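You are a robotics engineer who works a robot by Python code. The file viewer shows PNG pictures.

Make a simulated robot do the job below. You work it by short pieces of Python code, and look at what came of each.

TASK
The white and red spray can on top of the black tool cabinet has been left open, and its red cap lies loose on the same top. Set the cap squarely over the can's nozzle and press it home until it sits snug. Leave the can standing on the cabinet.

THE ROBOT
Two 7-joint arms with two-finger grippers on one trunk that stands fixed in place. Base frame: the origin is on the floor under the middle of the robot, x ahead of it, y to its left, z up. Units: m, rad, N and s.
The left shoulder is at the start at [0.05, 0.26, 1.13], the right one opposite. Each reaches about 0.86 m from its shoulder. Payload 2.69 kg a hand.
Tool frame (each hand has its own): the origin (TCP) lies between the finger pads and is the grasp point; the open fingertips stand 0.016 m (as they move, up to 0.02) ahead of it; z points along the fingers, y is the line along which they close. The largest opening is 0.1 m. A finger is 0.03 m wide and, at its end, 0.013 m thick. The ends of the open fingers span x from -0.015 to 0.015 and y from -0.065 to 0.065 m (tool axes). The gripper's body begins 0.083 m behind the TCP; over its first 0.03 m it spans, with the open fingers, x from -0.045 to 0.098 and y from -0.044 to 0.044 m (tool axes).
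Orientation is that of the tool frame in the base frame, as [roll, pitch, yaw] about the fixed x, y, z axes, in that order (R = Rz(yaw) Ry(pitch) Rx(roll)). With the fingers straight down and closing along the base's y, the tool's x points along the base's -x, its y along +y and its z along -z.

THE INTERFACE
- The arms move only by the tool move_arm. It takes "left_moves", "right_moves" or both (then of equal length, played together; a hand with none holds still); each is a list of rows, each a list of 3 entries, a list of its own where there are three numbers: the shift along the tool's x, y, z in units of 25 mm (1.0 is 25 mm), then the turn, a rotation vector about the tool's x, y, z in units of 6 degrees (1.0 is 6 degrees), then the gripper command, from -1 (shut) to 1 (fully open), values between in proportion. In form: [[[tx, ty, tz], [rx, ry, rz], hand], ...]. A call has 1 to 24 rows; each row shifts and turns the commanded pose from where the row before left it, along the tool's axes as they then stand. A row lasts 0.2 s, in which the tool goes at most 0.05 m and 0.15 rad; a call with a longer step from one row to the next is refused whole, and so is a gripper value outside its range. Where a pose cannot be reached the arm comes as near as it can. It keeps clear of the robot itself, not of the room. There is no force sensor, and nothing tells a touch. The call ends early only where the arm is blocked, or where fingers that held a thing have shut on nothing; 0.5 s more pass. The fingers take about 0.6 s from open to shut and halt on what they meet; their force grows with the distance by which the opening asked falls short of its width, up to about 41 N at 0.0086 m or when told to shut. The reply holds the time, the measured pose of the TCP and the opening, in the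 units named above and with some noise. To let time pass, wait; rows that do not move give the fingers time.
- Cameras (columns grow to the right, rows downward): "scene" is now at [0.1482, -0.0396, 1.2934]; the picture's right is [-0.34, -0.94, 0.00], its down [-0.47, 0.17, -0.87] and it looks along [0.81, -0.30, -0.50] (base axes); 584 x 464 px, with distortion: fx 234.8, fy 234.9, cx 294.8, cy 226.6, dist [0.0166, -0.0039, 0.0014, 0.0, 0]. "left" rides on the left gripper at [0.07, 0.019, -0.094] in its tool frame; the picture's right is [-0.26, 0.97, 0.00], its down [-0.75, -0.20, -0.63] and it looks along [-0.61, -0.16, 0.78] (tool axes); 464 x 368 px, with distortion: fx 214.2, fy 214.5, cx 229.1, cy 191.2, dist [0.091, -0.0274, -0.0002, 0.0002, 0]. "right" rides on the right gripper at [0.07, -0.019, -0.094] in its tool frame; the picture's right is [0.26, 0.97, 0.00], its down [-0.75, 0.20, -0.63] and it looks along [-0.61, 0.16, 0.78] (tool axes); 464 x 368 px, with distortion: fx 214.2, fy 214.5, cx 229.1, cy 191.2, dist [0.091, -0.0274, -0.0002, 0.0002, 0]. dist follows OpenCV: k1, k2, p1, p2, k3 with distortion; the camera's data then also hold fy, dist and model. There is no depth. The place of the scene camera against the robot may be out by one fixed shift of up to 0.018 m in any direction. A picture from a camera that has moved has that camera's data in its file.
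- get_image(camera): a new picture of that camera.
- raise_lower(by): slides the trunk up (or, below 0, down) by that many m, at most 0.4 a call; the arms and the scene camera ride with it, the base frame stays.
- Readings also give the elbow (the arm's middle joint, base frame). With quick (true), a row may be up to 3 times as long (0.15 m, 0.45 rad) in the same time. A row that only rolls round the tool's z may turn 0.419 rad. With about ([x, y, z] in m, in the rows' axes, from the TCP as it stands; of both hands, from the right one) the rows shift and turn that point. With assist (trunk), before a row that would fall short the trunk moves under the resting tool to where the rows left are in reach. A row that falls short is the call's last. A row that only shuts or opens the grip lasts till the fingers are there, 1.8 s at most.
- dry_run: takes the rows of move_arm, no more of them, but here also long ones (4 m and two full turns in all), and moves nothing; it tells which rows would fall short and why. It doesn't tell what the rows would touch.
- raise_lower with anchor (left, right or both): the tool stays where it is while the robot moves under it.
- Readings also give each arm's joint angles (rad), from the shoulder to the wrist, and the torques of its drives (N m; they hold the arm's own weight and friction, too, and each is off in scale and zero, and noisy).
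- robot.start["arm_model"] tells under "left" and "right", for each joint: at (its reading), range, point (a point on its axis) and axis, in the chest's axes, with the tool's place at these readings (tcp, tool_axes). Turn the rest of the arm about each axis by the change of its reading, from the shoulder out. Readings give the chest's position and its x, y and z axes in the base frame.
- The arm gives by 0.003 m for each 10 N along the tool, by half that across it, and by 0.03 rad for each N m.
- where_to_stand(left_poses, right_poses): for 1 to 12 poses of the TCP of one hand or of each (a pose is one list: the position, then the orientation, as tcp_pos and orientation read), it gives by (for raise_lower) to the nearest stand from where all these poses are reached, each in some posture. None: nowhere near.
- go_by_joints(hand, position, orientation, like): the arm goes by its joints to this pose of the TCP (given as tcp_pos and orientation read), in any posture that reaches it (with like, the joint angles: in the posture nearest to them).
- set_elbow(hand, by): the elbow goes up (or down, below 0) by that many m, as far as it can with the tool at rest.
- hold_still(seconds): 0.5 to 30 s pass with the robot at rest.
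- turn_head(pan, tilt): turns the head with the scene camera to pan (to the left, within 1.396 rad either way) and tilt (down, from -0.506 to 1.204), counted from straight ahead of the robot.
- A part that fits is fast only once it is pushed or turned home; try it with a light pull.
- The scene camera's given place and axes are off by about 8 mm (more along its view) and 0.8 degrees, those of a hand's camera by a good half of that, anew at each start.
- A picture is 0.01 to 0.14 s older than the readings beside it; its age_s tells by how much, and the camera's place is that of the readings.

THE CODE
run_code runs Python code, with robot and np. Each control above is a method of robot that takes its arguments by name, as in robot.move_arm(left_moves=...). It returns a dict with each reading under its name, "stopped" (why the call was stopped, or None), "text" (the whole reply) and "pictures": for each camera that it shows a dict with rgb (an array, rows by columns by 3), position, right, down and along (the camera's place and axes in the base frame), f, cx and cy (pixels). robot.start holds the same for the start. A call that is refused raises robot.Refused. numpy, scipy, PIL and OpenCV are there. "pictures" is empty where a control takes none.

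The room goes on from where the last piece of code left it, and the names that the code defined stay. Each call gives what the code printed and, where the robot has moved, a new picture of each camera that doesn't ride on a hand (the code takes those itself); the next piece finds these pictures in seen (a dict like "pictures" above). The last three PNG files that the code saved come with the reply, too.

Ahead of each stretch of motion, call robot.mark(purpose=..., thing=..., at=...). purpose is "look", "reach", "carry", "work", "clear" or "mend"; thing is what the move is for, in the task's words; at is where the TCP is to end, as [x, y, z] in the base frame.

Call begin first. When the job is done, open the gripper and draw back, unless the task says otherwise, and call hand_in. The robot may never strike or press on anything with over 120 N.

Request:
begin()

```text
The code runs in /workdir/runs/start0.
time_s: 0.0
left_tcp_pos: [0.3717, -0.065, 1.3101]
left_orientation: [-3.139, -0.002, 3.141]
left_width: 0.0997
left_joint angles: [2.381, -0.113, -1.447, 0.944, -0.874, 2.011, -1.869]
left_joint torques: [11.2, 6.6, 4.73, -3.82, -0.01, 0.19, 0.22]
left_elbow: [0.2691, 0.2042, 1.3652]
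right_tcp_pos: [0.233, -0.2952, 1.3453]
right_orientation: [3.14, 0.001, -3.142]
right_width: 0.1001
right_joint angles: [0.271, 2.517, 0.557, 1.693, -0.382, 2.011, -2.56]
right_joint torques: [2.1, 3.97, 1.49, -3.94, -0.04, 0.03, 0.01]
right_elbow: [-0.0075, -0.444, 1.3963]
trunk travel left (down, up): [-0.188, 0.135]
chest position: [-0.0001, -0.0002, 1.1298]
chest axes: [[1.0, -0.0002, 0.0], [0.0002, 1.0, 0.0], [0.0, 0.0, 1.0]]
head pan, tilt: [-0.351, 0.522]
at 0 s; pictures: scene
```

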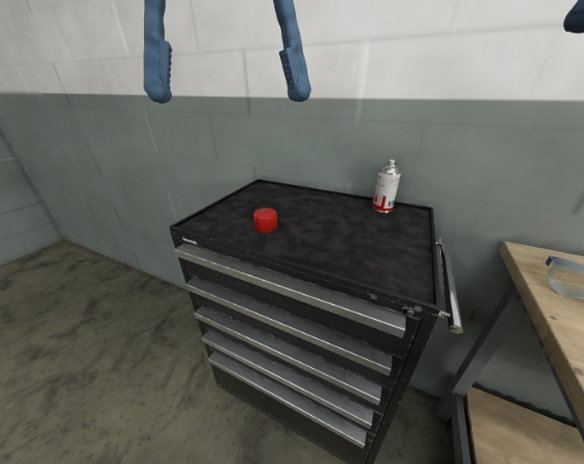

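```python
import numpy as np, cv2, json
from PIL import Image
s=robot.start
print(s.keys())
print({k:v for k,v in s['pictures']['scene'].items() if k!='rgb'})
print(s['arm_model'])
print([m for m in dir(robot) if not m.startswith('_')])
def save(im,name,box=None,scale=1):
    a=im['rgb'] if isinstance(im,dict) else im
    if box: a=a[box[1]:box[3],box[0]:box[2]]
    a=cv2.resize(np.ascontiguousarray(a),None,fx=scale,fy=scale,interpolation=cv2.INTER_CUBIC)
    Image.fromarray(a).save(name)
S0=s['pictures']['scene']
save(S0,'s0.png',(150,130,480,350),4)
L0=robot.get_image(camera='left'); R0=robot.get_image(camera='right')
print(L0['text'])
save(L0['pictures']['left'],'l0.png',None,2); save(R0['pictures']['right'],'r0.png',None,2)
```

```text
dict_keys(['stopped', 'text', 'time_s', 'left_tcp_pos', 'left_orientation', 'left_width', 'left_joint angles', 'left_joint torques', 'left_elbow', 'right_tcp_pos', 'right_orientation', 'right_width', 'right_joint angles', 'right_joint torques', 'right_elbow', 'trunk travel left (down, up)', 'chest position', 'chest axes', 'head pan, tilt', 'pictures', 'arm_model'])
{'position': array([ 0.1482, -0.0396,  1.2934]), 'right': array([-0.3437, -0.9391,  0.    ]), 'down': array([-0.4684,  0.1715, -0.8667]), 'along': array([ 0.8139, -0.2979, -0.4988]), 'f': 234.8, 'cx': 294.8, 'cy': 226.6, 'fy': 234.9, 'dist': array([ 0.0166, -0.0039,  0.0014,  0.    ,  0.    ]), 'model': 'radial', 'age_s': 0.037}
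{'left': {'at': [2.38045, -0.11414, -1.44618, 0.9437, -0.87493, 2.00992, -1.86942], 'range': [[-1.15192, 2.96706], [-0.40143, 2.56563], [-2.56563, 2.56563], [0.03491, 2.51327], [-2.86234, 2.86234], [-2.00713, 2.00713], [-3.00197, 3.00197]], 'point': [[0.05, 0.1914, 0.0], [0.05, 0.26, 0.0], [0.1178, 0.2487, 0.0712], [0.2728, 0.2027, 0.2374], [0.3131, 0.1239, 0.2926], [0.3711, -0.0644, 0.3851], [0.3711, -0.0644, 0.3301]], 'axis': [[0.0, -1.0, 0.0], [-0.724, 0.0, 0.6898], [-0.6853, 0.1138, -0.7193], [0.7086, -0.1234, -0.6947], [-0.2662, 0.8651, -0.4252], [0.9558, 0.2941, -0.0001], [0.0, 0.0001, 1.0]], 'slides': [False, False, False, False, False, False, False], 'tcp': [0.371, -0.0644, 0.1801], 'tool_axes': [[-1.0, 0.0001, 0.0], [0.0001, 1.0, -0.0001], [0.0, -0.0001, -1.0]]}, 'right': {'at': [0.27053, 2.51694, 0.55659, 1.69314, -0.38205, 2.00992, -2.5604], 'range': [[-1.15192, 2.96706], [-0.40143, 2.56563], [-2.56563, 2.56563], [0.03491, 2.51327], [-2.86234, 2.86234], [-2.00713, 2.00713], [-3.00197, 3.00197]], 'point': [[0.05, -0.1914, 0.0], [0.05, -0.26, 0.0], [0.0285, -0.3179, 0.0774], [-0.0068, -0.4444, 0.2684], [0.0682, -0.4041, 0.3288], [0.2328, -0.2961, 0.4213], [0.2328, -0.2961, 0.3663]], 'axis': [[0.0, -1.0, 0.0], [-0.9637, 0.0, -0.2672], [-0.2167, -0.5848, 0.7817], [-0.6417, 0.6888, 0.3374], [0.7567, 0.4966, 0.4253], [-0.5487, 0.836, 0.0], [0.0001, 0.0, -1.0]], 'slides': [False, False, False, False, False, False, False], 'tcp': [0.2328, -0.2961, 0.2163], 'tool_axes': [[-1.0, 0.0003, -0.0001], [0.0003, 1.0, 0.0], [0.0001, 0.0, -1.0]]}}
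['Refused', 'start']
taken
at 0 s; pictures: s0.png, l0.png, r0.png
```

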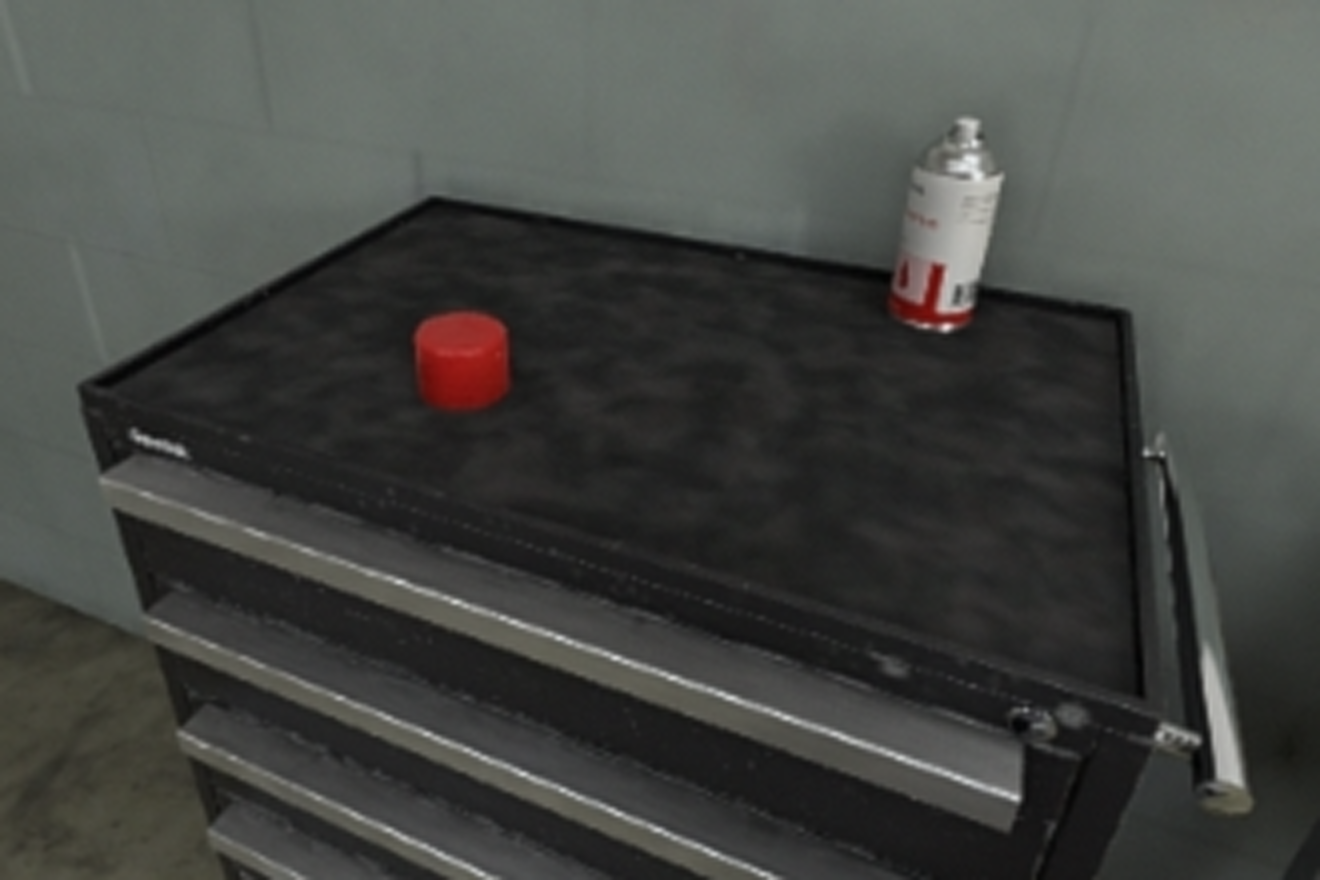

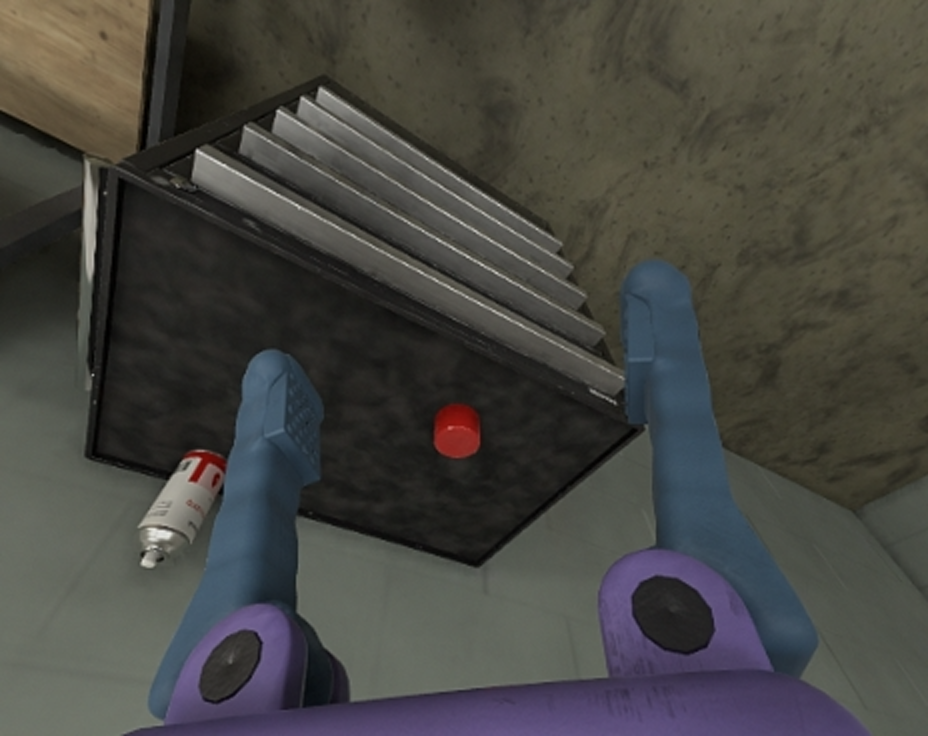

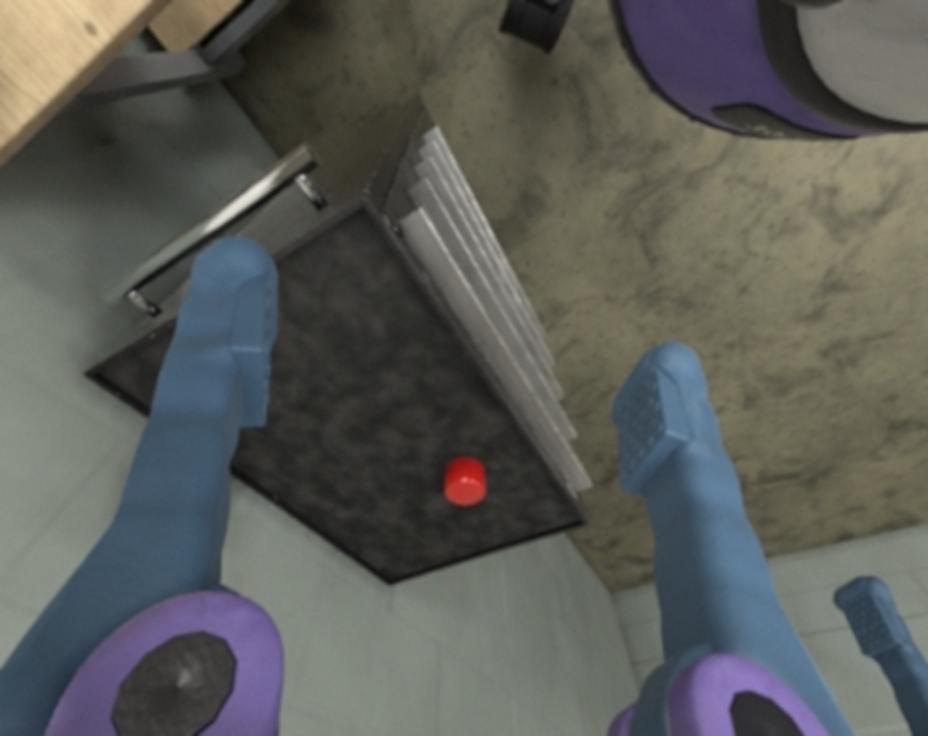

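```python
from scipy.spatial.transform import Rotation as Rot
from scipy.optimize import least_squares
l0=L0['pictures']['left']; r0=R0['pictures']['right']
for c in (l0,r0): print({k:v for k,v in c.items() if k!='rgb'})
def K(c): return np.array([[c['f'],0,c['cx']],[0,c.get('fy',c['f']),c['cy']],[0,0,1]])
def Rc(c):
    M=np.array([c['right'],c['down'],c['along']]).T
    u,_,vt=np.linalg.svd(M); return u@vt
def ray(c,uv):
    p=cv2.undistortPoints(np.array([[uv]],float),K(c),np.array(c['dist'],float))[0,0]
    d=Rc(c)@np.array([p[0],p[1],1]); return np.array(c['position']),d/np.linalg.norm(d)
def proj(c,P):
    P=np.atleast_2d(P); q=(P-np.array(c['position']))@Rc(c)
    return cv2.projectPoints(q,np.zeros(3),np.zeros(3),K(c),np.array(c['dist'],float))[0][:,0]
def tri(obs):
    A=np.zeros((3,3));b=np.zeros(3)
    for c,uv in obs:
        o,d=ray(c,uv);M=np.eye(3)-np.outer(d,d);A+=M;b+=M@o
    P=np.linalg.solve(A,b)
    return P,[np.round(proj(c,P)[0]-uv,1) for c,uv in obs]
def onz(c,uv,z):
    o,d=ray(c,uv);return o+d*(z-o[2])/d[2]
def s4(x,y): return (150+(x+.5)/4-.5,130+(y+.5)/4-.5)
def h2(x,y): return ((x+.5)/2-.5,(y+.5)/2-.5)
np.set_printoptions(precision=4,suppress=True)
print('captop',tri([(S0,s4(461,333)),(l0,h2(457,438)),(r0,h2(465,489))]))
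print('FL',tri([(S0,s4(80,384)),(l0,h2(645,430)),(r0,h2(585,522))]))
print('BL',tri([(S0,s4(433,197)),(l0,h2(478,567)),(r0,h2(390,584))]))
print('BR',tri([(S0,s4(1131,311)),(l0,h2(85,457)),(r0,h2(85,374))]))
print('nozzle',tri([(S0,s4(967,122)),(l0,h2(148,563))]))
save(S0,'a.png',(360,150,410,220),12); save(S0,'b.png',(245,195,290,240),16); save(l0,'c.png',(55,215,125,295),12)
```

```text
{'position': array([ 0.3003, -0.0446,  1.405 ]), 'right': array([2.585e-01, 9.660e-01, 1.000e-04]), 'down': array([ 0.7502, -0.2009,  0.6299]), 'along': array([ 0.6085, -0.1627, -0.7766]), 'f': 214.2, 'cx': 229.1, 'cy': 191.2, 'fy': 214.5, 'dist': array([ 0.091 , -0.0274, -0.0002,  0.0002,  0.    ]), 'model': 'radial', 'age_s': 0.037}
{'position': array([ 0.1629, -0.3148,  1.44  ]), 'right': array([-2.584e-01,  9.660e-01, -8.000e-04]), 'down': array([0.7502, 0.2012, 0.6298]), 'along': array([ 0.6086,  0.1621, -0.7768]), 'f': 214.2, 'cx': 229.1, 'cy': 191.2, 'fy': 214.5, 'dist': array([ 0.091 , -0.0274, -0.0002,  0.0002,  0.    ]), 'model': 'radial', 'age_s': 0.031}
captop (array([ 0.7057, -0.1574,  1.0094]), [array([-0.2,  0.6]), array([-0.7,  1.6]), array([ 0.7, -0.7])])
FL (array([0.7792, 0.0893, 0.9808]), [array([-1.1,  0.1]), array([-1.1,  0.2]), array([0.1, 0. ])])
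BL (array([ 1.0911, -0.2188,  0.979 ]), [array([-0.5, -0.3]), array([-0.3,  1.2]), array([ 0.2, -1.5])])
BR (array([ 0.6427, -0.6968,  0.9676]), [array([1.2, 0.1]), array([0.6, 1.6]), array([ 1.5, -1. ])])
nozzle (array([ 0.6957, -0.5378,  1.1211]), [array([ 0.3, -0.2]), array([ 0.4, -0.2])])
at 0 s; pictures: a.png, b.png, c.png
```

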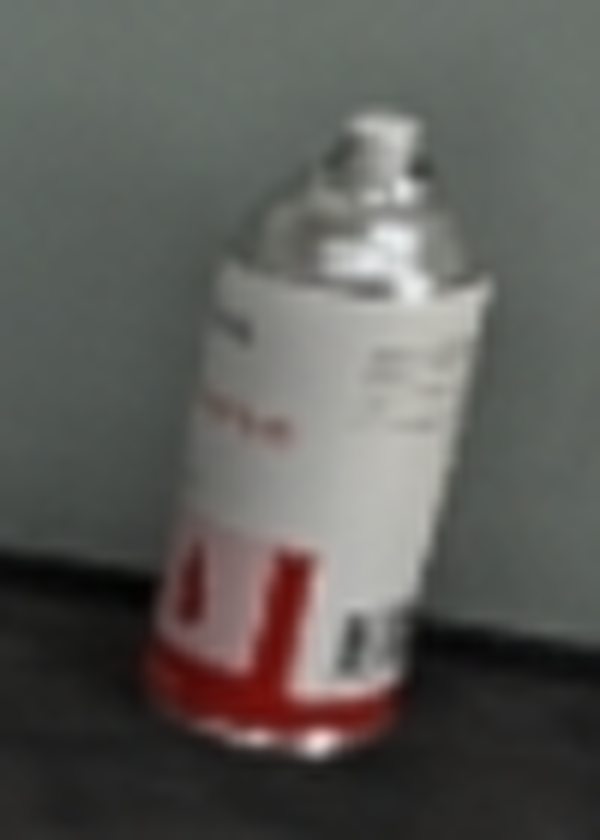

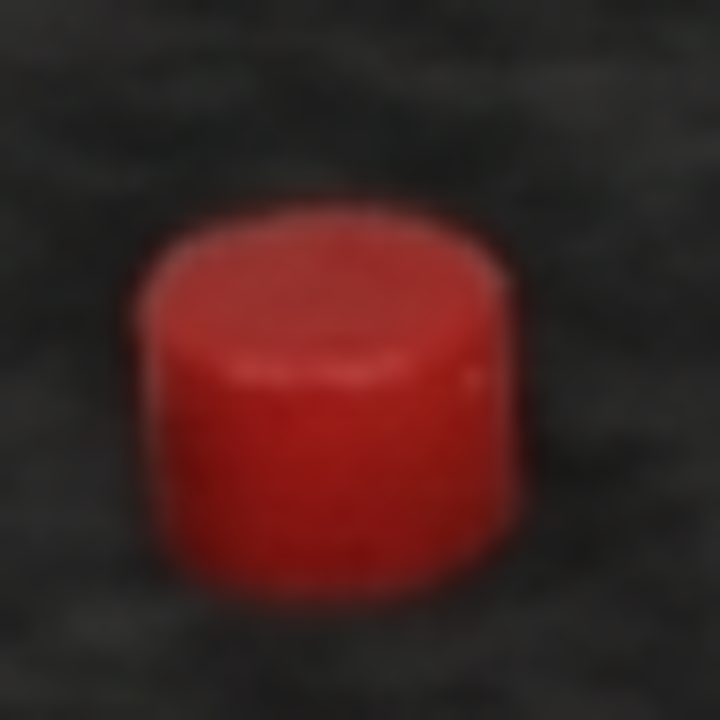

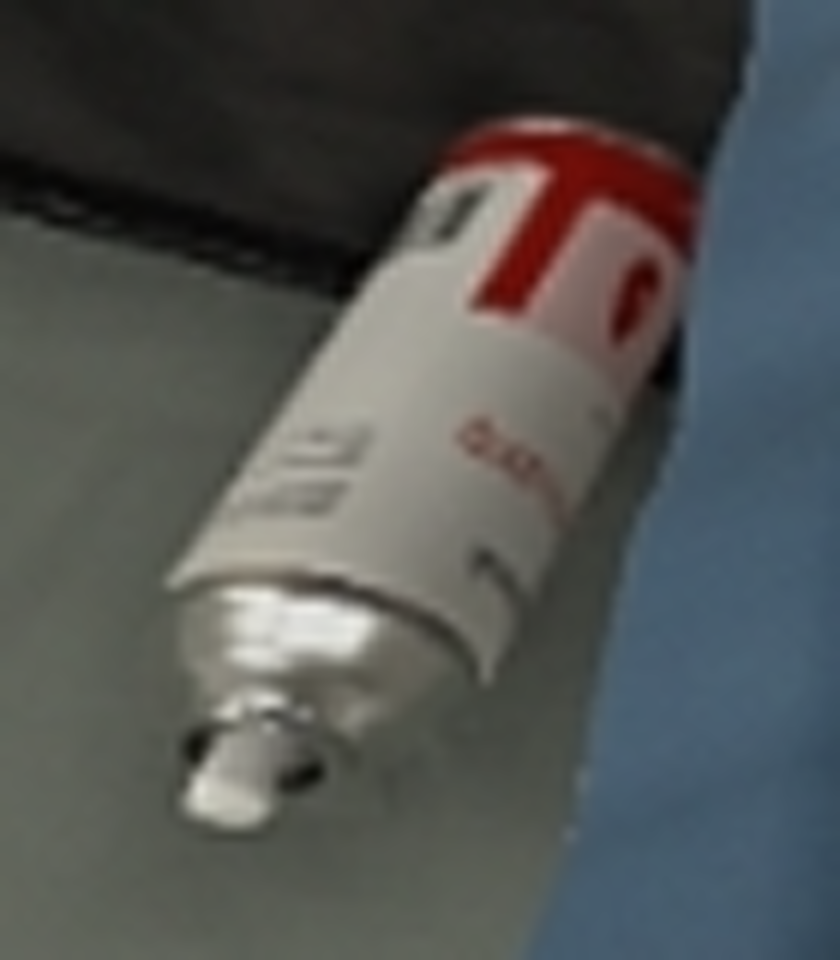

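```python
def Rtool(az,tilt):
    az,t=np.radians([az,tilt])
    z=np.array([np.sin(t)*np.cos(az),np.sin(t)*np.sin(az),-np.cos(t)])
    y=np.array([-np.sin(az),np.cos(az),0]); x=np.cross(y,z)
    return Rot.from_matrix(np.array([x,y,z]).T)
def pose(r): return np.array(r['right_tcp_pos']),Rot.from_euler('xyz',r['right_orientation'])
def rows_from(p0,R0_,pts):
    rows=[];p,R=np.array(p0),R0_
    for q,Q,g in pts:
        rows.append([(R.inv().apply(np.array(q)-p)/0.025).tolist(),((R.inv()*Q).as_rotvec()/np.radians(6)).tolist(),float(g)])
        p,R=np.array(q),Q
    return rows
def bez(ctrl,t):
    c=[np.array(x,float) for x in ctrl]
    while len(c)>1: c=[(1-t)*a+t*b for a,b in zip(c[:-1],c[1:])]
    return c[0]
def path(ctrl,Ra,Rb,n,g,ease=0.6):
    dv=(Ra.inv()*Rb).as_rotvec(); out=[]
    for i in range(1,n+1):
        u=i/n; t=(1-ease)*u+ease*(3*u*u-2*u**3)
        out.append((bez(ctrl,t),Ra*Rot.from_rotvec(dv*t),g))
    return out
cap=np.array([0.706,-0.157,0.993]); can=np.array([0.696,-0.538,1.11])
for t in (20,25,30,35,40):
    ps=[list(cap)+list(Rtool(8,t).as_euler('xyz')),list(can)+list(Rtool(-20,t).as_euler('xyz')),list(can+[0,0,0.07])+list(Rtool(-20,t).as_euler('xyz'))]
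    print(t,robot.where_to_stand(right_poses=[[float(v) for v in p] for p in ps])['text'])
p0,Q0=pose(s)
Rg=Rtool(8,35)
pre=cap-Rg.apply([0,0,0.09])
pts=path([p0,p0+[0.25,0.02,-0.08],pre],Q0,Rg,16,1)
rows=rows_from(p0,Q0,pts)
print(pre,max(np.linalg.norm(r[0]) for r in rows)*.025)
print(robot.dry_run(right_moves=rows)['text'])
# wall line on the floor
for uv in [(66,240),(120,261),(180,285)]: print(onz(S0,uv,0))
```

```text
20 by: None
25 by: None
30 by: 0.1
35 by: 0.1
40 by: 0.1
[ 0.6549 -0.1642  1.0667] 0.042445147945910644
right hand would fall short: row 16 (row 16: joint 1, 2 at its end (1 is at the shoulder); short by 0.017 m and 0.017 rad; another posture of the arm reaches the last pose; with assist the robot looks for a place from which the rows are in reach)
[2.7965 1.4172 0.    ]
[2.221  0.8311 0.    ]
[1.7186 0.3254 0.    ]
at 0 s; pictures: scene
```

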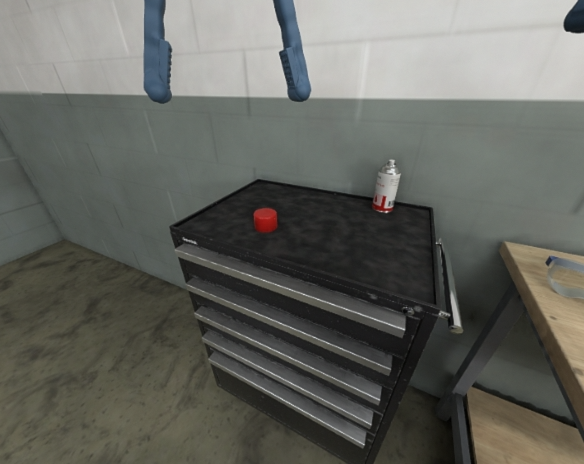

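```python
AM=s['arm_model']['right']
at=np.array(AM['at']);rng=np.array(AM['range']);PT=np.array(AM['point']);AX=np.array(AM['axis']);AX=AX/np.linalg.norm(AX,axis=1)[:,None]
def rod(a,t):
    Kx=np.array([[0,-a[2],a[1]],[a[2],0,-a[0]],[-a[1],a[0],0]]);return np.eye(3)+np.sin(t)*Kx+(1-np.cos(t))*Kx@Kx
TA=np.array(AM['tool_axes']).T
def fk(q,ch=1.1298,full=False):
    R=np.eye(3);t=np.array([0,0,ch]);P=[];A=[]
    for i in range(7):
        P.append(R@PT[i]+t);A.append(R@AX[i])
        Ri=rod(AX[i],q[i]-at[i]); t=t+R@(PT[i]-Ri@PT[i]); R=R@Ri
    p=R@np.array(AM['tcp'])+t
    return (p,R@TA,np.array(P),np.array(A)) if full else (p,R@TA)
def ik(p,R,q0,ch=1.1298,w=1e-3):
    Rm=R.as_matrix()
    def f(q):
        a,B=fk(q,ch); return np.r_[a-p,0.3*Rot.from_matrix(B@Rm.T).as_rotvec(),w*(q-q0)]
    r=least_squares(f,np.clip(q0,rng[:,0]+.021,rng[:,1]-.021),bounds=(rng[:,0]+.02,rng[:,1]-.02),max_nfev=60)
    return r.x,np.linalg.norm(r.fun[:6])
qs=np.array(s['right_joint angles'])
rs=np.random.RandomState(0)
for name,P,az in (('cap',cap,8),('can',can,-20)):
  for t in (35,45):
    print(name,t)
    for k in range(10):
        q0=qs if k==0 else rs.uniform(rng[:,0],rng[:,1])
        q,e=ik(P,Rtool(az,t),q0)
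        if e<0.003 or k==0: print('  ',k,np.round(q,2),round(e,4),fk(q,full=True)[2][3])
```

```text
cap 35
   0 [-1.13  2.55  1.02  1.54 -1.67  0.78 -2.25] 0.0604 [ 0.3103 -0.4311  1.2405]
   1 [ 1.5   0.45 -1.35  1.27 -2.07  1.25 -2.45] 0.0 [ 0.355  -0.3863  1.1122]
   3 [ 1.01 -0.33  0.19  1.27  2.84  1.63  2.95] 0.0 [ 0.3256 -0.1562  0.9798]
   5 [ 1.87  0.42 -1.98  1.27 -1.66  0.92 -2.34] 0.0 [ 0.3478 -0.3775  1.2123]
   6 [ 1.17  0.27 -0.72  1.27  0.62 -1.53  0.44] 0.0 [ 0.352  -0.3344  1.0179]
   7 [ 1.02 -0.38  0.27  1.27 -0.37 -1.61 -0.24] 0.0 [ 0.323  -0.1421  0.9855]
   8 [ 1.4   0.42 -1.17  1.27 -2.19  1.33 -2.5 ] 0.0 [ 0.3553 -0.3784  1.0843]
   9 [ 1.01 -0.35  0.23  1.27 -0.33 -1.62 -0.21] 0.0001 [ 0.3245 -0.1502  0.982 ]
cap 45
   0 [-1.13  2.55  0.98  1.6  -1.94  0.68 -2.01] 0.0473 [ 0.3104 -0.4314  1.2397]
   1 [ 1.01  0.23 -0.57  1.42 -2.74  1.45 -2.74] 0.0 [ 0.3325 -0.326   0.9714]
   3 [ 1.08  0.33 -0.73  1.42  0.53 -1.39  0.51] 0.0 [ 0.3366 -0.3535  0.9941]
   5 [ 0.96  0.15 -0.44  1.42 -2.84  1.48 -2.84] 0.0 [ 0.3285 -0.3     0.9564]
   7 [ 0.9  -0.38  0.21  1.42  2.84  1.48  2.89] 0.0 [ 0.3029 -0.1411  0.9533]
   9 [ 1.27  0.46 -1.06  1.42  0.74 -1.26  0.69] 0.0 [ 0.3419 -0.3918  1.048 ]
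can 35
   0 [-0.87  2.52  0.41  0.89 -0.88  0.89 -2.85] 0.0 [ 0.2694 -0.4462  1.2924]
   1 [ 1.36  0.42  0.07  0.89  0.06 -1.66 -0.04] 0.0002 [ 0.3487 -0.3951  1.0877]
   2 [ 1.38  0.57 -0.27  0.89  0.4  -1.62  0.11] 0.0 [ 0.3293 -0.4335  1.0962]
   3 [ 2.18  0.74 -2.37  0.89 -1.23  1.01 -2.76] 0.0001 [ 0.2663 -0.4722  1.2618]
   5 [-1.13  2.32  1.2   0.89  1.59 -1.16  0.41] 0.0 [ 0.2695 -0.4882  1.2247]
   6 [ 1.37  0.49 -0.08  0.89  0.21 -1.65  0.03] 0.0 [ 0.3404 -0.4127  1.0896]
   9 [2.15 0.09 2.29 0.89 0.9  0.89 2.7 ] 0.0 [ 0.3314 -0.3033  1.2977]
can 45
   0 [-0.75  2.49  0.28  1.12 -1.03  0.61 -2.65] 0.0 [ 0.2461 -0.4544  1.3115]
   1 [ 1.89  0.96 -1.7   1.12  1.28 -1.08  0.57] 0.0 [ 0.247  -0.5182  1.1914]
   2 [ 1.92  0.95 -1.75  1.12 -1.84  1.06 -2.56] 0.0 [ 0.246  -0.5178  1.1962]
   3 [ 1.51  0.91 -1.03  1.12  0.95 -1.29  0.46] 0.0 [ 0.2663 -0.51    1.1277]
   4 [ 1.23  0.65 -0.28  1.12 -2.69  1.51 -2.94] 0.0 [ 0.3081 -0.4542  1.0594]
   5 [-0.97  2.26  0.9   1.12  1.56 -0.89  0.61] 0.0 [ 0.2398 -0.5049  1.245 ]
   6 [-0.74  2.55  0.19  1.12  2.24 -0.56  0.44] 0.0 [ 0.2494 -0.4422  1.3204]
   7 [ 2.26  0.83 -2.44  1.12 -1.44  0.81 -2.54] 0.0 [ 0.2395 -0.4938  1.2666]
   8 [ 1.22  0.39  0.16  1.12  0.03 -1.58 -0.06] 0.0 [ 0.3423 -0.3871  1.0423]
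   9 [ 1.59  0.93 -1.16  1.12  1.02 -1.25  0.49] 0.0 [ 0.2614 -0.5139  1.1406]
at 0 s; pictures: none, as the robot has not moved
```

```python
for tilt in (35,):
  Rg=Rtool(8,tilt); pre=cap-Rg.apply([0,0,0.10])
  for like in ([1.2,0.4,-0.9,1.5,-2.4,1.4,-2.6],[1.5,0.6,-1.35,1.5,-2.07,1.25,-2.45],[1.87,0.6,-1.8,1.5,-1.66,0.92,-2.34],[2.1,0.5,-2.1,1.5,-1.3,0.92,-2.5]):
    q,e=ik(pre,Rg,np.array(like))
    print(np.round(q,2),e,fk(q,full=True)[2][3])
    for u in np.linspace(0,1,7):
        p,R,P,A=fk(qs+(q-qs)*u,full=True); print('    ',p,R[:,2],P[3],P[5])
```

```text
[ 1.33  0.42 -0.84  1.5  -2.29  1.68 -2.52] 1.4072962166782717e-06 [ 0.3516 -0.3814  1.0699]
     [ 0.2325 -0.2961  1.3463] [-0.     -0.0006 -1.    ] [-0.0069 -0.4444  1.3982] [ 0.2325 -0.296   1.5513]
     [ 0.2676 -0.4322  1.3151] [ 0.212   0.1585 -0.9643] [-0.0155 -0.5293  1.3099] [ 0.2242 -0.4647  1.5128]
     [ 0.3247 -0.5209  1.2305] [ 0.3134  0.2566 -0.9143] [ 0.0178 -0.5794  1.2085] [ 0.2605 -0.5735  1.4179]
     [ 0.4122 -0.5322  1.1307] [ 0.332   0.3034 -0.8932] [ 0.0898 -0.588   1.1187] [ 0.3441 -0.5944  1.3138]
     [ 0.5143 -0.4633  1.0586] [ 0.3288  0.2841 -0.9007] [ 0.1851 -0.5538  1.0612] [ 0.447  -0.5215  1.2433]
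     [ 0.6027 -0.3326  1.0394] [ 0.3876  0.1928 -0.9014] [ 0.2804 -0.4817  1.0459] [ 0.5233 -0.3721  1.2242]
     [ 0.6492 -0.165   1.0749] [ 0.568   0.0798 -0.8192] [ 0.3516 -0.3814  1.0699] [ 0.5328 -0.1813  1.2429]
[ 1.62  0.56 -1.3   1.5  -1.98  1.43 -2.36] 1.0808604024484292e-06 [ 0.3391 -0.4191  1.1492]
     [ 0.2325 -0.2961  1.3463] [-0.     -0.0006 -1.    ] [-0.0069 -0.4444  1.3982] [ 0.2325 -0.296   1.5513]
     [ 0.2662 -0.4307  1.3153] [ 0.2279  0.2054 -0.9518] [-0.0261 -0.5257  1.3112] [ 0.2195 -0.4729  1.5104]
     [ 0.3249 -0.5147  1.2302] [ 0.3375  0.3336 -0.8802] [ 0.0027 -0.5762  1.2139] [ 0.2557 -0.5831  1.4107]
     [ 0.4168 -0.5158  1.1337] [ 0.3506  0.3958 -0.8488] [ 0.0754 -0.5895  1.1344] [ 0.345  -0.597   1.3077]
     [ 0.5197 -0.4375  1.0685] [ 0.3341  0.3718 -0.8661] [ 0.1734 -0.5646  1.0943] [ 0.4512 -0.5137  1.2461]
     [ 0.6028 -0.3095  1.0513] [ 0.3848  0.2485 -0.8889] [ 0.27   -0.5051  1.1017] [ 0.5239 -0.3604  1.2336]
     [ 0.6492 -0.165   1.0749] [ 0.568   0.0798 -0.8192] [ 0.3391 -0.4191  1.1492] [ 0.5328 -0.1813  1.2429]
[ 1.98  0.56 -1.84  1.5  -1.67  1.12 -2.28] 1.025762868732645e-06 [ 0.3175 -0.4189  1.2414]
     [ 0.2325 -0.2961  1.3463] [-0.     -0.0006 -1.    ] [-0.0069 -0.4444  1.3982] [ 0.2325 -0.296   1.5513]
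     [ 0.2668 -0.433   1.3129] [ 0.2573  0.2792 -0.9251] [-0.0359 -0.5267  1.3052] [ 0.2141 -0.4903  1.5025]
     [ 0.3344 -0.5076  1.2225] [ 0.3772  0.4536 -0.8075] [-0.0049 -0.5772  1.2048] [ 0.2571 -0.6006  1.3881]
     [ 0.4376 -0.4838  1.1291] [ 0.3737  0.5393 -0.7547] [ 0.0773 -0.5894  1.1345] [ 0.361  -0.5943  1.2838]
     [ 0.5381 -0.3812  1.0739] [ 0.332   0.5103 -0.7933] [ 0.1819 -0.5629  1.119 ] [ 0.4701 -0.4858  1.2365]
     [ 0.6061 -0.2574  1.0585] [ 0.3742  0.3403 -0.8626] [ 0.2719 -0.503   1.161 ] [ 0.5294 -0.3271  1.2354]
     [ 0.6492 -0.165   1.0749] [ 0.568   0.0798 -0.8192] [ 0.3175 -0.4189  1.2414] [ 0.5328 -0.1813  1.2429]
[ 2.2   0.47 -2.17  1.5  -1.45  0.92 -2.28] 2.547902796313981e-06 [ 0.3009 -0.3961  1.2965]
     [ 0.2325 -0.2961  1.3463] [-0.     -0.0006 -1.    ] [-0.0069 -0.4444  1.3982] [ 0.2325 -0.296   1.5513]
     [ 0.2694 -0.4341  1.3098] [ 0.2743  0.3411 -0.8991] [-0.0392 -0.5301  1.2982] [ 0.2132 -0.504   1.4941]
     [ 0.3468 -0.4973  1.2154] [ 0.3918  0.551  -0.7369] [-0.0017 -0.5802  1.1935] [ 0.2666 -0.6102  1.3665]
     [ 0.458  -0.4483  1.1259] [ 0.3642  0.6511 -0.6659] [ 0.0915 -0.5879  1.1298] [ 0.3833 -0.5818  1.2624]
     [ 0.5509 -0.3246  1.0765] [ 0.2994  0.6151 -0.7294] [ 0.2007 -0.5542  1.1333] [ 0.4896 -0.4507  1.226 ]
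     [ 0.6049 -0.2091  1.0571] [ 0.3458  0.408  -0.845 ] [ 0.2806 -0.4865  1.1989] [ 0.534  -0.2928  1.2303]
     [ 0.6492 -0.165   1.0749] [ 0.568   0.0798 -0.8192] [ 0.3009 -0.3961  1.2965] [ 0.5328 -0.1813  1.2429]
at 0 s; pictures: none, as the robot has not moved
```

```python
for z in (0.8,0.9):
    print(z,[onz(S0,uv,z) for uv in [(501,242),(540,325),(583,415)]],[onz(r0,h2(*uv),z) for uv in [(0,163),(165,0)]],[onz(l0,h2(*uv),z) for uv in [(143,150),(152,0)]])
Rg=Rtool(8,35); pre=cap-Rg.apply([0,0,0.11])
qpre,e=ik(pre,Rg,np.array([1.8,0.58,-1.57,1.5,-1.82,1.27,-2.3]));print(pre,qpre,e)
q=qpre
for P,az in ((cap,8),(cap+[0,0,.15],8),(can+[0,0,.07],-20),(can,-20)):
    q,e=ik(P,Rtool(az,35),q);print(q,e,fk(q,full=True)[2][3])
```

```text
0.8 [array([ 0.5803, -1.0217,  0.8   ]), array([ 0.3029, -0.7282,  0.8   ]), array([ 0.1621, -0.5815,  0.8   ])] [array([ 0.4647, -0.8499,  0.8   ]), array([ 0.2353, -0.6227,  0.8   ])] [array([ 0.3228, -0.4485,  0.8   ]), array([ 0.2115, -0.343 ,  0.8   ])]
0.9 [array([ 0.4927, -0.8227,  0.9   ]), array([ 0.2716, -0.5886,  0.9   ]), array([ 0.1593, -0.4717,  0.9   ])] [array([ 0.4175, -0.7663,  0.9   ]), array([ 0.224 , -0.5746,  0.9   ])] [array([ 0.3191, -0.3818,  0.9   ]), array([ 0.2261, -0.2936,  0.9   ])]
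[ 0.6435 -0.1658  1.0831] [ 1.8191  0.59   -1.5696  1.5218 -1.8151  1.2958 -2.3052] 1.5576998558569628e-07
[ 1.6622  0.4633 -1.6276  1.2681 -1.8932  1.1101 -2.3839] 2.2773436035642286e-06 [ 0.3529 -0.3896  1.1563]
[ 1.8686  0.3869 -1.5202  1.0956 -1.7346  1.3295 -2.5466] 3.3195248505920217e-06 [ 0.349  -0.366   1.2226]
[ 1.951   0.7293 -1.552   0.6896 -1.7782  1.3768 -2.8539] 5.448028551333673e-06 [ 0.2907 -0.465   1.2263]
[ 1.8411  0.8401 -1.5713  0.886  -1.7915  1.2746 -2.7417] 3.2683017719670604e-06 [ 0.2766 -0.4924  1.1925]
at 0 s; pictures: none, as the robot has not moved
```

```python
def P6(P,R): return [float(v) for v in list(P)+list(R.as_euler('xyz'))]
for t in (35,40,45):
    print(t,[robot.where_to_stand(right_poses=[P6(P,Rtool(az,t))])['text'] for P,az in ((cap,8),(can,-20),(can+[0,0,.06],-20))])
```

```text
35 ['by: 0.0', 'by: 0.1', 'by: 0.1']
40 ['by: 0.0', 'by: 0.1', 'by: 0.1']
45 ['by: 0.0', 'by: 0.1', 'by: 0.1']
at 0 s; pictures: scene
```

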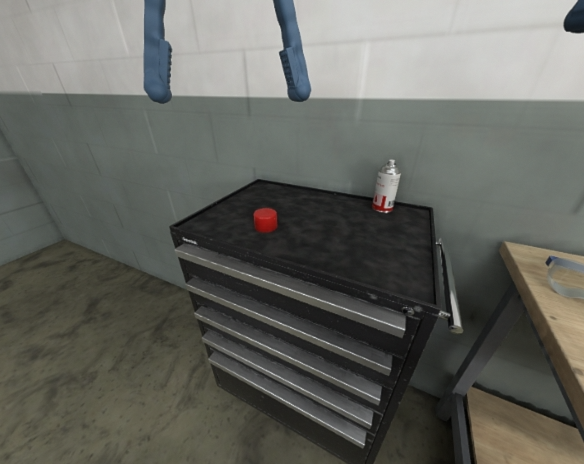

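```python
for t in (30,35,40):
    rows=rows_from(p0,Q0,[(can+[0,0,.07],Rtool(-20,t),1),(can,Rtool(-20,t),1)])
    print(t,robot.dry_run(right_moves=rows)['text'])
```

```text
30 every row is in reach
35 every row is in reach
40 every row is in reach
at 0 s; pictures: scene
```

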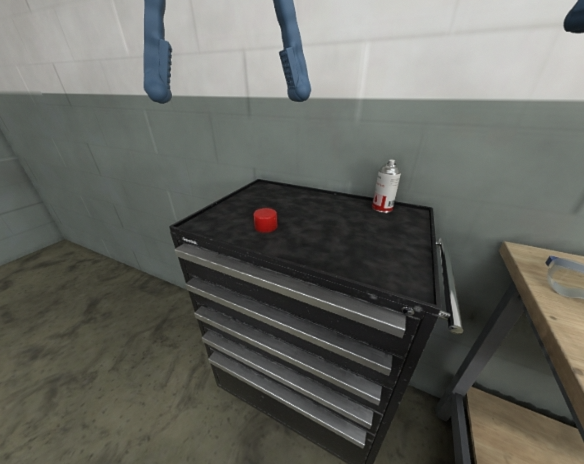

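```python
def grab(cam,n=4):
    ims=[robot.get_image(camera=cam)['pictures'][cam] for _ in range(n)]
    c=dict(ims[0]); c['rgb']=np.clip(np.mean([i['rgb'].astype(float) for i in ims],0)+.5,0,255).astype(np.uint8)
    for k in ('position','right','down','along'): c[k]=np.mean([i[k] for i in ims],0)
    return c
S0=grab('scene',6); l0=grab('left',6); r0=grab('right',6)
robot.mark(purpose='reach',thing='red cap',at=[float(v) for v in cap])
r=robot.go_by_joints(hand='right',position=P6(pre,Rg)[:3],orientation=P6(pre,Rg)[3:],like=[float(v) for v in qpre])
print(r['text'])
r1=grab('right',6); rd1=r
save(r1,'r1.png',None,2)
```

```text
time_s: 4.3
left_tcp_pos: [0.3717, -0.065, 1.3101]
left_orientation: [-3.139, -0.002, 3.141]
left_width: 0.0997
left_joint angles: [2.377, -0.115, -1.44, 0.944, -0.88, 2.012, -1.868]
left_joint torques: [11.21, 6.21, 4.84, -3.5, -0.02, 0.11, 0.16]
left_elbow: [0.2691, 0.2042, 1.3652]
right_tcp_pos: [0.6436, -0.166, 1.0828]
right_orientation: [3.139, 0.611, -3.002]
right_width: 0.1001
right_joint angles: [1.803, 0.592, -1.546, 1.524, -1.827, 1.306, -2.309]
right_joint torques: [13.44, -0.79, 5.07, -0.71, -0.4, -0.25, 0.01]
right_elbow: [0.3263, -0.4274, 1.1948]
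trunk travel left (down, up): [-0.188, 0.135]
chest position: [-0.0001, -0.0002, 1.1298]
chest axes: [[1.0, 0.0001, 0.0], [-0.0001, 1.0, 0.0], [0.0, 0.0, 1.0]]
head pan, tilt: [-0.351, 0.522]
at 4 s; pictures: scene, r1.png
```

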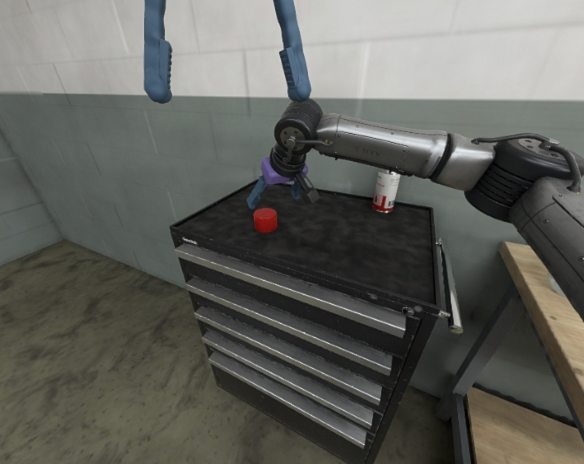

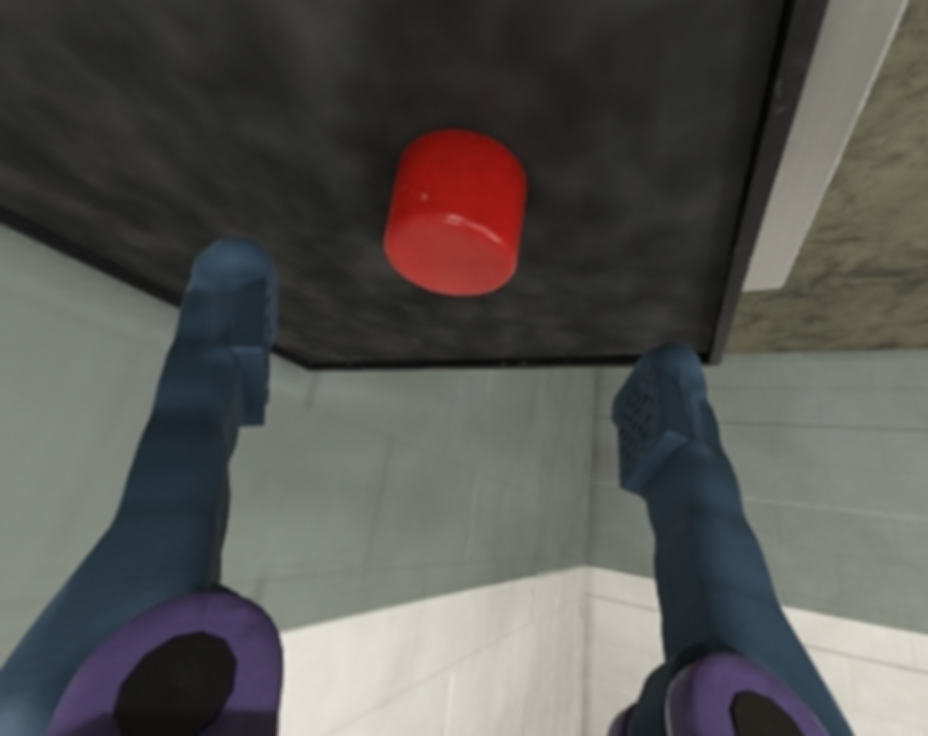

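```python
from scipy import ndimage as ndi
def red_contour(c,seed,n=60):
    a=c['rgb'].astype(float); red=a[...,0]-0.5*(a[...,1]+a[...,2])
    lab,_=ndi.label(red>45); m=lab==lab[int(round(seed[1])),int(round(seed[0]))]; m=ndi.binary_fill_holes(m)
    cy,cx=ndi.center_of_mass(m); out=[]
    for th in np.linspace(0,2*np.pi,n,endpoint=False):
        d=np.array([np.cos(th),np.sin(th)]); rr=np.arange(0,200,.1)
        xy=np.array([cx,cy])+rr[:,None]*d
        mm=ndi.map_coordinates(m.astype(float),[xy[:,1],xy[:,0]],order=1); i=np.argmax(mm<.5)
        v=ndi.map_coordinates(a[...,0],[xy[:,1],xy[:,0]],order=1)
        lv=.5*(v[i-25]+v[i+25]); j=i-25+np.argmax(v[i-25:i+26]<lv); out.append(xy[j])
    return np.array(out)
def adj(c,d):
    c2=dict(c); R=Rc(c); c2['position']=np.array(c['position'])+R@d[:3]; R2=R@Rot.from_rotvec(d[3:]).as_matrix()
    c2['right'],c2['down'],c2['along']=R2.T; return c2
TH=np.linspace(0,2*np.pi,120,endpoint=False)
def ring(x,y,z,r): return np.c_[x+r*np.cos(TH),y+r*np.sin(TH),np.full(len(TH),z)]
def cap_pts(x,y,zb,r,h,b=0.003):
    return np.vstack([ring(x,y,zb,r),ring(x,y,zb+h-b,r),ring(x,y,zb+h-.3*b,r-.3*b),ring(x,y,zb+h,r-b)])
from scipy.spatial import ConvexHull
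def hull_res(c,P,cont):
    H=ConvexHull(proj(c,P)); return (cont@H.equations[:,:2].T+H.equations[:,2]).max(1)
views=[('s',S0),('l',l0),('r',r0),('r',r1)]
conts=[red_contour(c,proj(c,[.706,-.157,.99])[0]) for _,c in views]
save(r1,'a.png',(85,105,165,225),8); save(r1,'b.png',(290,160,370,260),8); save(r0,'c.png',(85,105,370,260),4)
def f(x):
    D={'s':x[5:11],'l':x[11:17],'r':x[17:23]}
    res=[hull_res(adj(c,D[k]),cap_pts(*x[:5]),ct)/0.7 for (k,c),ct in zip(views,conts)]
    res+= [D['s']/np.r_[[.008]*3,[.01]*3],D['l']/np.r_[[.003]*3,[.006]*3],D['r']/np.r_[[.003]*3,[.006]*3]]
    return np.concatenate(res)
o=least_squares(f,np.r_[.706,-.157,.96,.032,.048,np.zeros(18)],x_scale=.01)
print(o.x[:5],o.x[5:].reshape(3,6),np.std(o.fun[:240].reshape(4,60),1)*.7, np.sqrt(np.diag(np.linalg.inv(o.jac.T@o.jac)))[:5])
```

```text
[ 0.7176 -0.1583  0.9592  0.0322  0.0449] [[ 0.0003  0.0023 -0.0099 -0.0028 -0.001  -0.0004]
 [ 0.0003  0.0001 -0.0037 -0.0015  0.0009  0.0001]
 [-0.0021 -0.0005  0.0046  0.0053  0.0002  0.    ]] [0.1443 0.1398 0.1375 0.1706] [0.0032 0.0025 0.0033 0.0003 0.0005]
at 4 s; pictures: a.png, b.png, c.png
```

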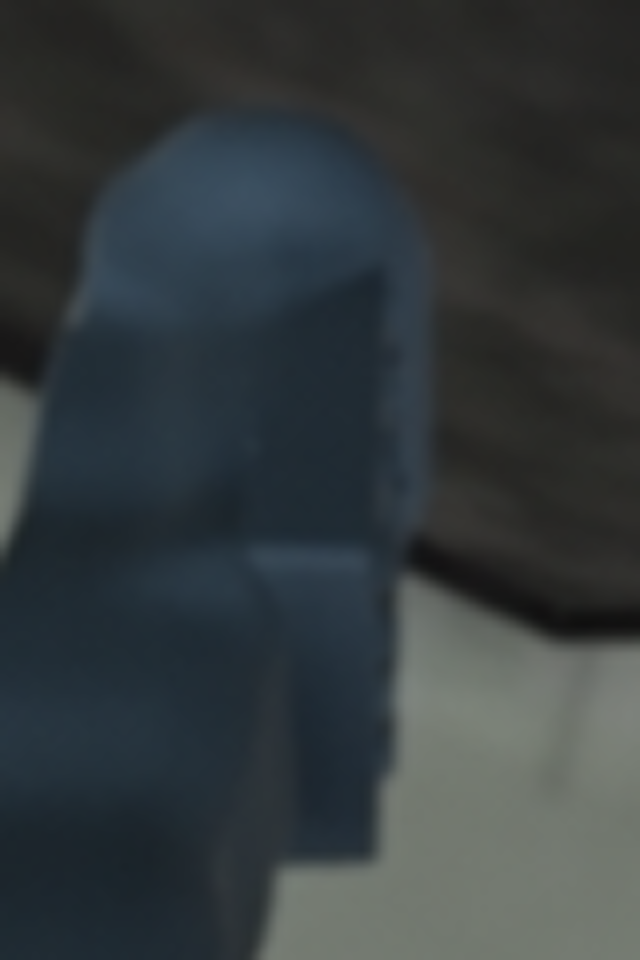

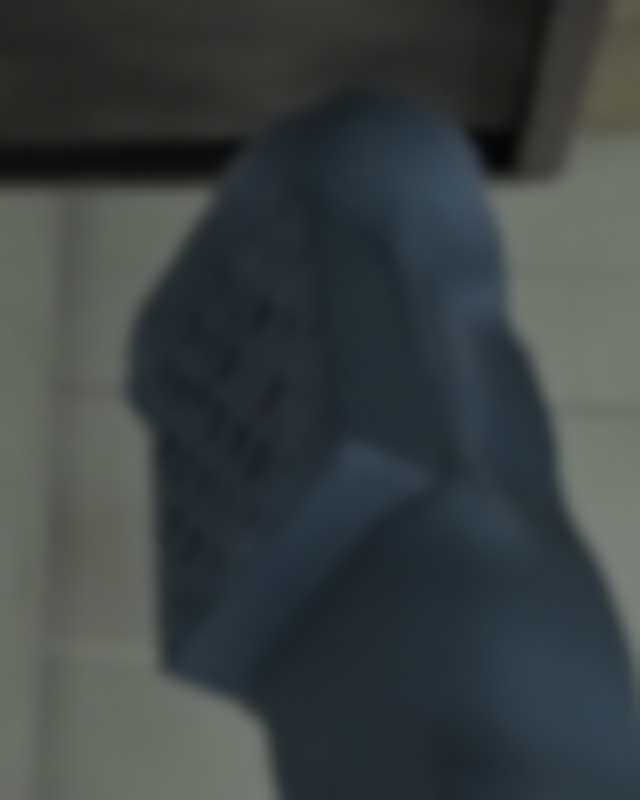

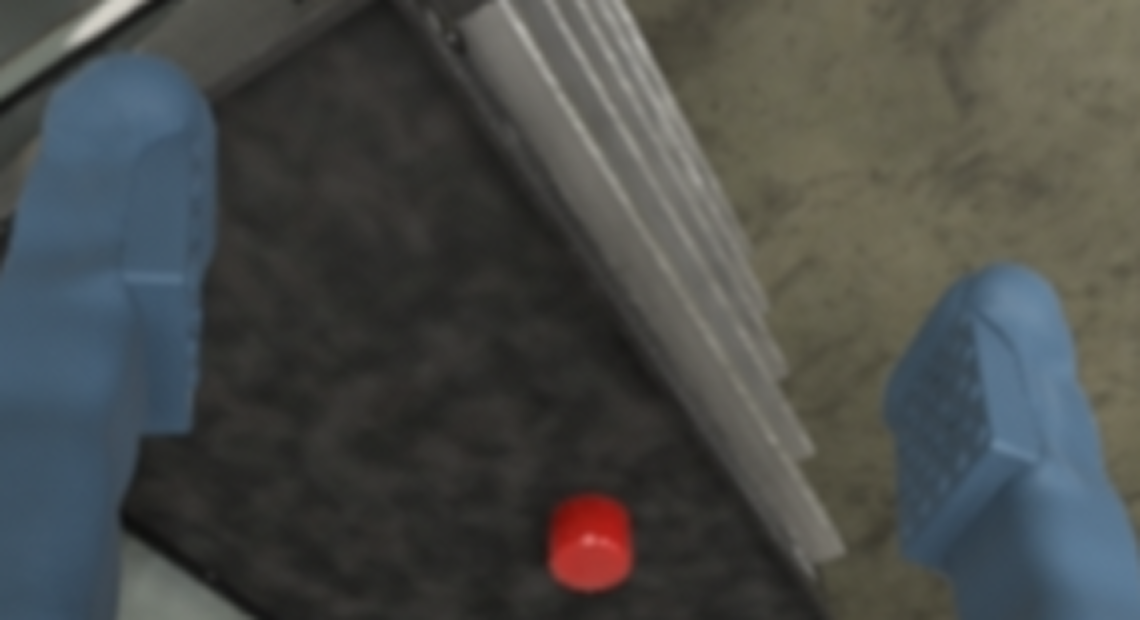

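```python
def tiles(items,name,half=10,sc=14,cols=5):
    T=[]
    for c,uv in items:
        u,v=int(round(uv[0])),int(round(uv[1])); a=np.pad(c['rgb'],((half,half),(half,half),(0,0)),mode='edge')[v:v+2*half+1,u:u+2*half+1]
        a=cv2.resize(np.ascontiguousarray(a),None,fx=sc,fy=sc,interpolation=cv2.INTER_CUBIC).astype(float)
        a=np.clip((a-a.min())/(a.max()-a.min())*255,0,255).astype(np.uint8)
        p=(int((uv[0]-u+half+.5)*sc),int((uv[1]-v+half+.5)*sc)); cv2.drawMarker(a,p,(0,255,0),cv2.MARKER_CROSS,10,1); a[-1]=255;a[:,-1]=255;T.append(a)
    while len(T)%cols: T.append(np.zeros_like(T[0]))
    Image.fromarray(np.vstack([np.hstack(T[i:i+cols]) for i in range(0,len(T),cols)])).save(name)
ties={'FL':[('s',S0,s4(80,384)),('l',l0,h2(645,430)),('r',r0,h2(585,522)),('r',r1,h2(721,365))],
'BL':[('s',S0,s4(433,197)),('l',l0,h2(478,567)),('r',r0,h2(390,584)),('r',r1,h2(310,370))],
'BR':[('s',S0,s4(1131,311)),('l',l0,h2(85,457)),('r',r0,h2(85,374))]}
tiles([(c,uv) for v in ties.values() for _,c,uv in v],'a.png',cols=4)
p1,Q1=pose(rd1)
def totool(c,p,Q):
    c2=dict(c); c2['position']=Q.inv().apply(np.array(c['position'])-p)
    for k in ('right','down','along'): c2[k]=Q.inv().apply(c[k])
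    return c2
ct=totool(r1,p1,Q1); print({k:ct[k] for k in ('position','right','down','along')})
ct0=totool(r0,p0,Q0); print({k:ct0[k] for k in ('position','right','down','along')})
pads=[((130.8,173.1),1,-1),((131.8,212.1),-1,-1),((332.7,214.6),1,1),((309.9,243.3),-1,1)]
for uv,sx,sy in pads:
    o_,d=ray(ct,uv); print(o_+d*(sy*.05-o_[1])/d[1])
for sx in (1,-1):
    pp=[p for p in pads if p[1]==sx]
    g=least_squares(lambda x:np.concatenate([proj(ct,x+[0,sy*.05,0])[0]-uv for uv,_,sy in pp]),np.zeros(3));print(sx,g.x,g.fun)
```

```text
{'position': array([ 0.0711, -0.0184, -0.0946]), 'right': array([0.2568, 0.9664, 0.0017]), 'down': array([-0.7499,  0.2005, -0.6304]), 'along': array([-0.6096,  0.1606,  0.7763])}
{'position': array([ 0.07  , -0.0195, -0.0948]), 'right': array([0.2588, 0.9659, 0.0021]), 'down': array([-0.7507,  0.2025, -0.6287]), 'along': array([-0.6078,  0.1611,  0.7777])}
[-0.0007 -0.05   -0.0049]
[-0.0289 -0.05   -0.0047]
[ 0.0105  0.05   -0.0188]
[-0.0125  0.05   -0.019 ]
1 [ 0.0073  0.0035 -0.0149] [ 0.0101 -0.049  -0.0118  0.057 ]
-1 [-0.0171  0.0037 -0.0151] [ 0.0455 -0.2716 -0.0588  0.3099]
at 4 s; pictures: a.png
```

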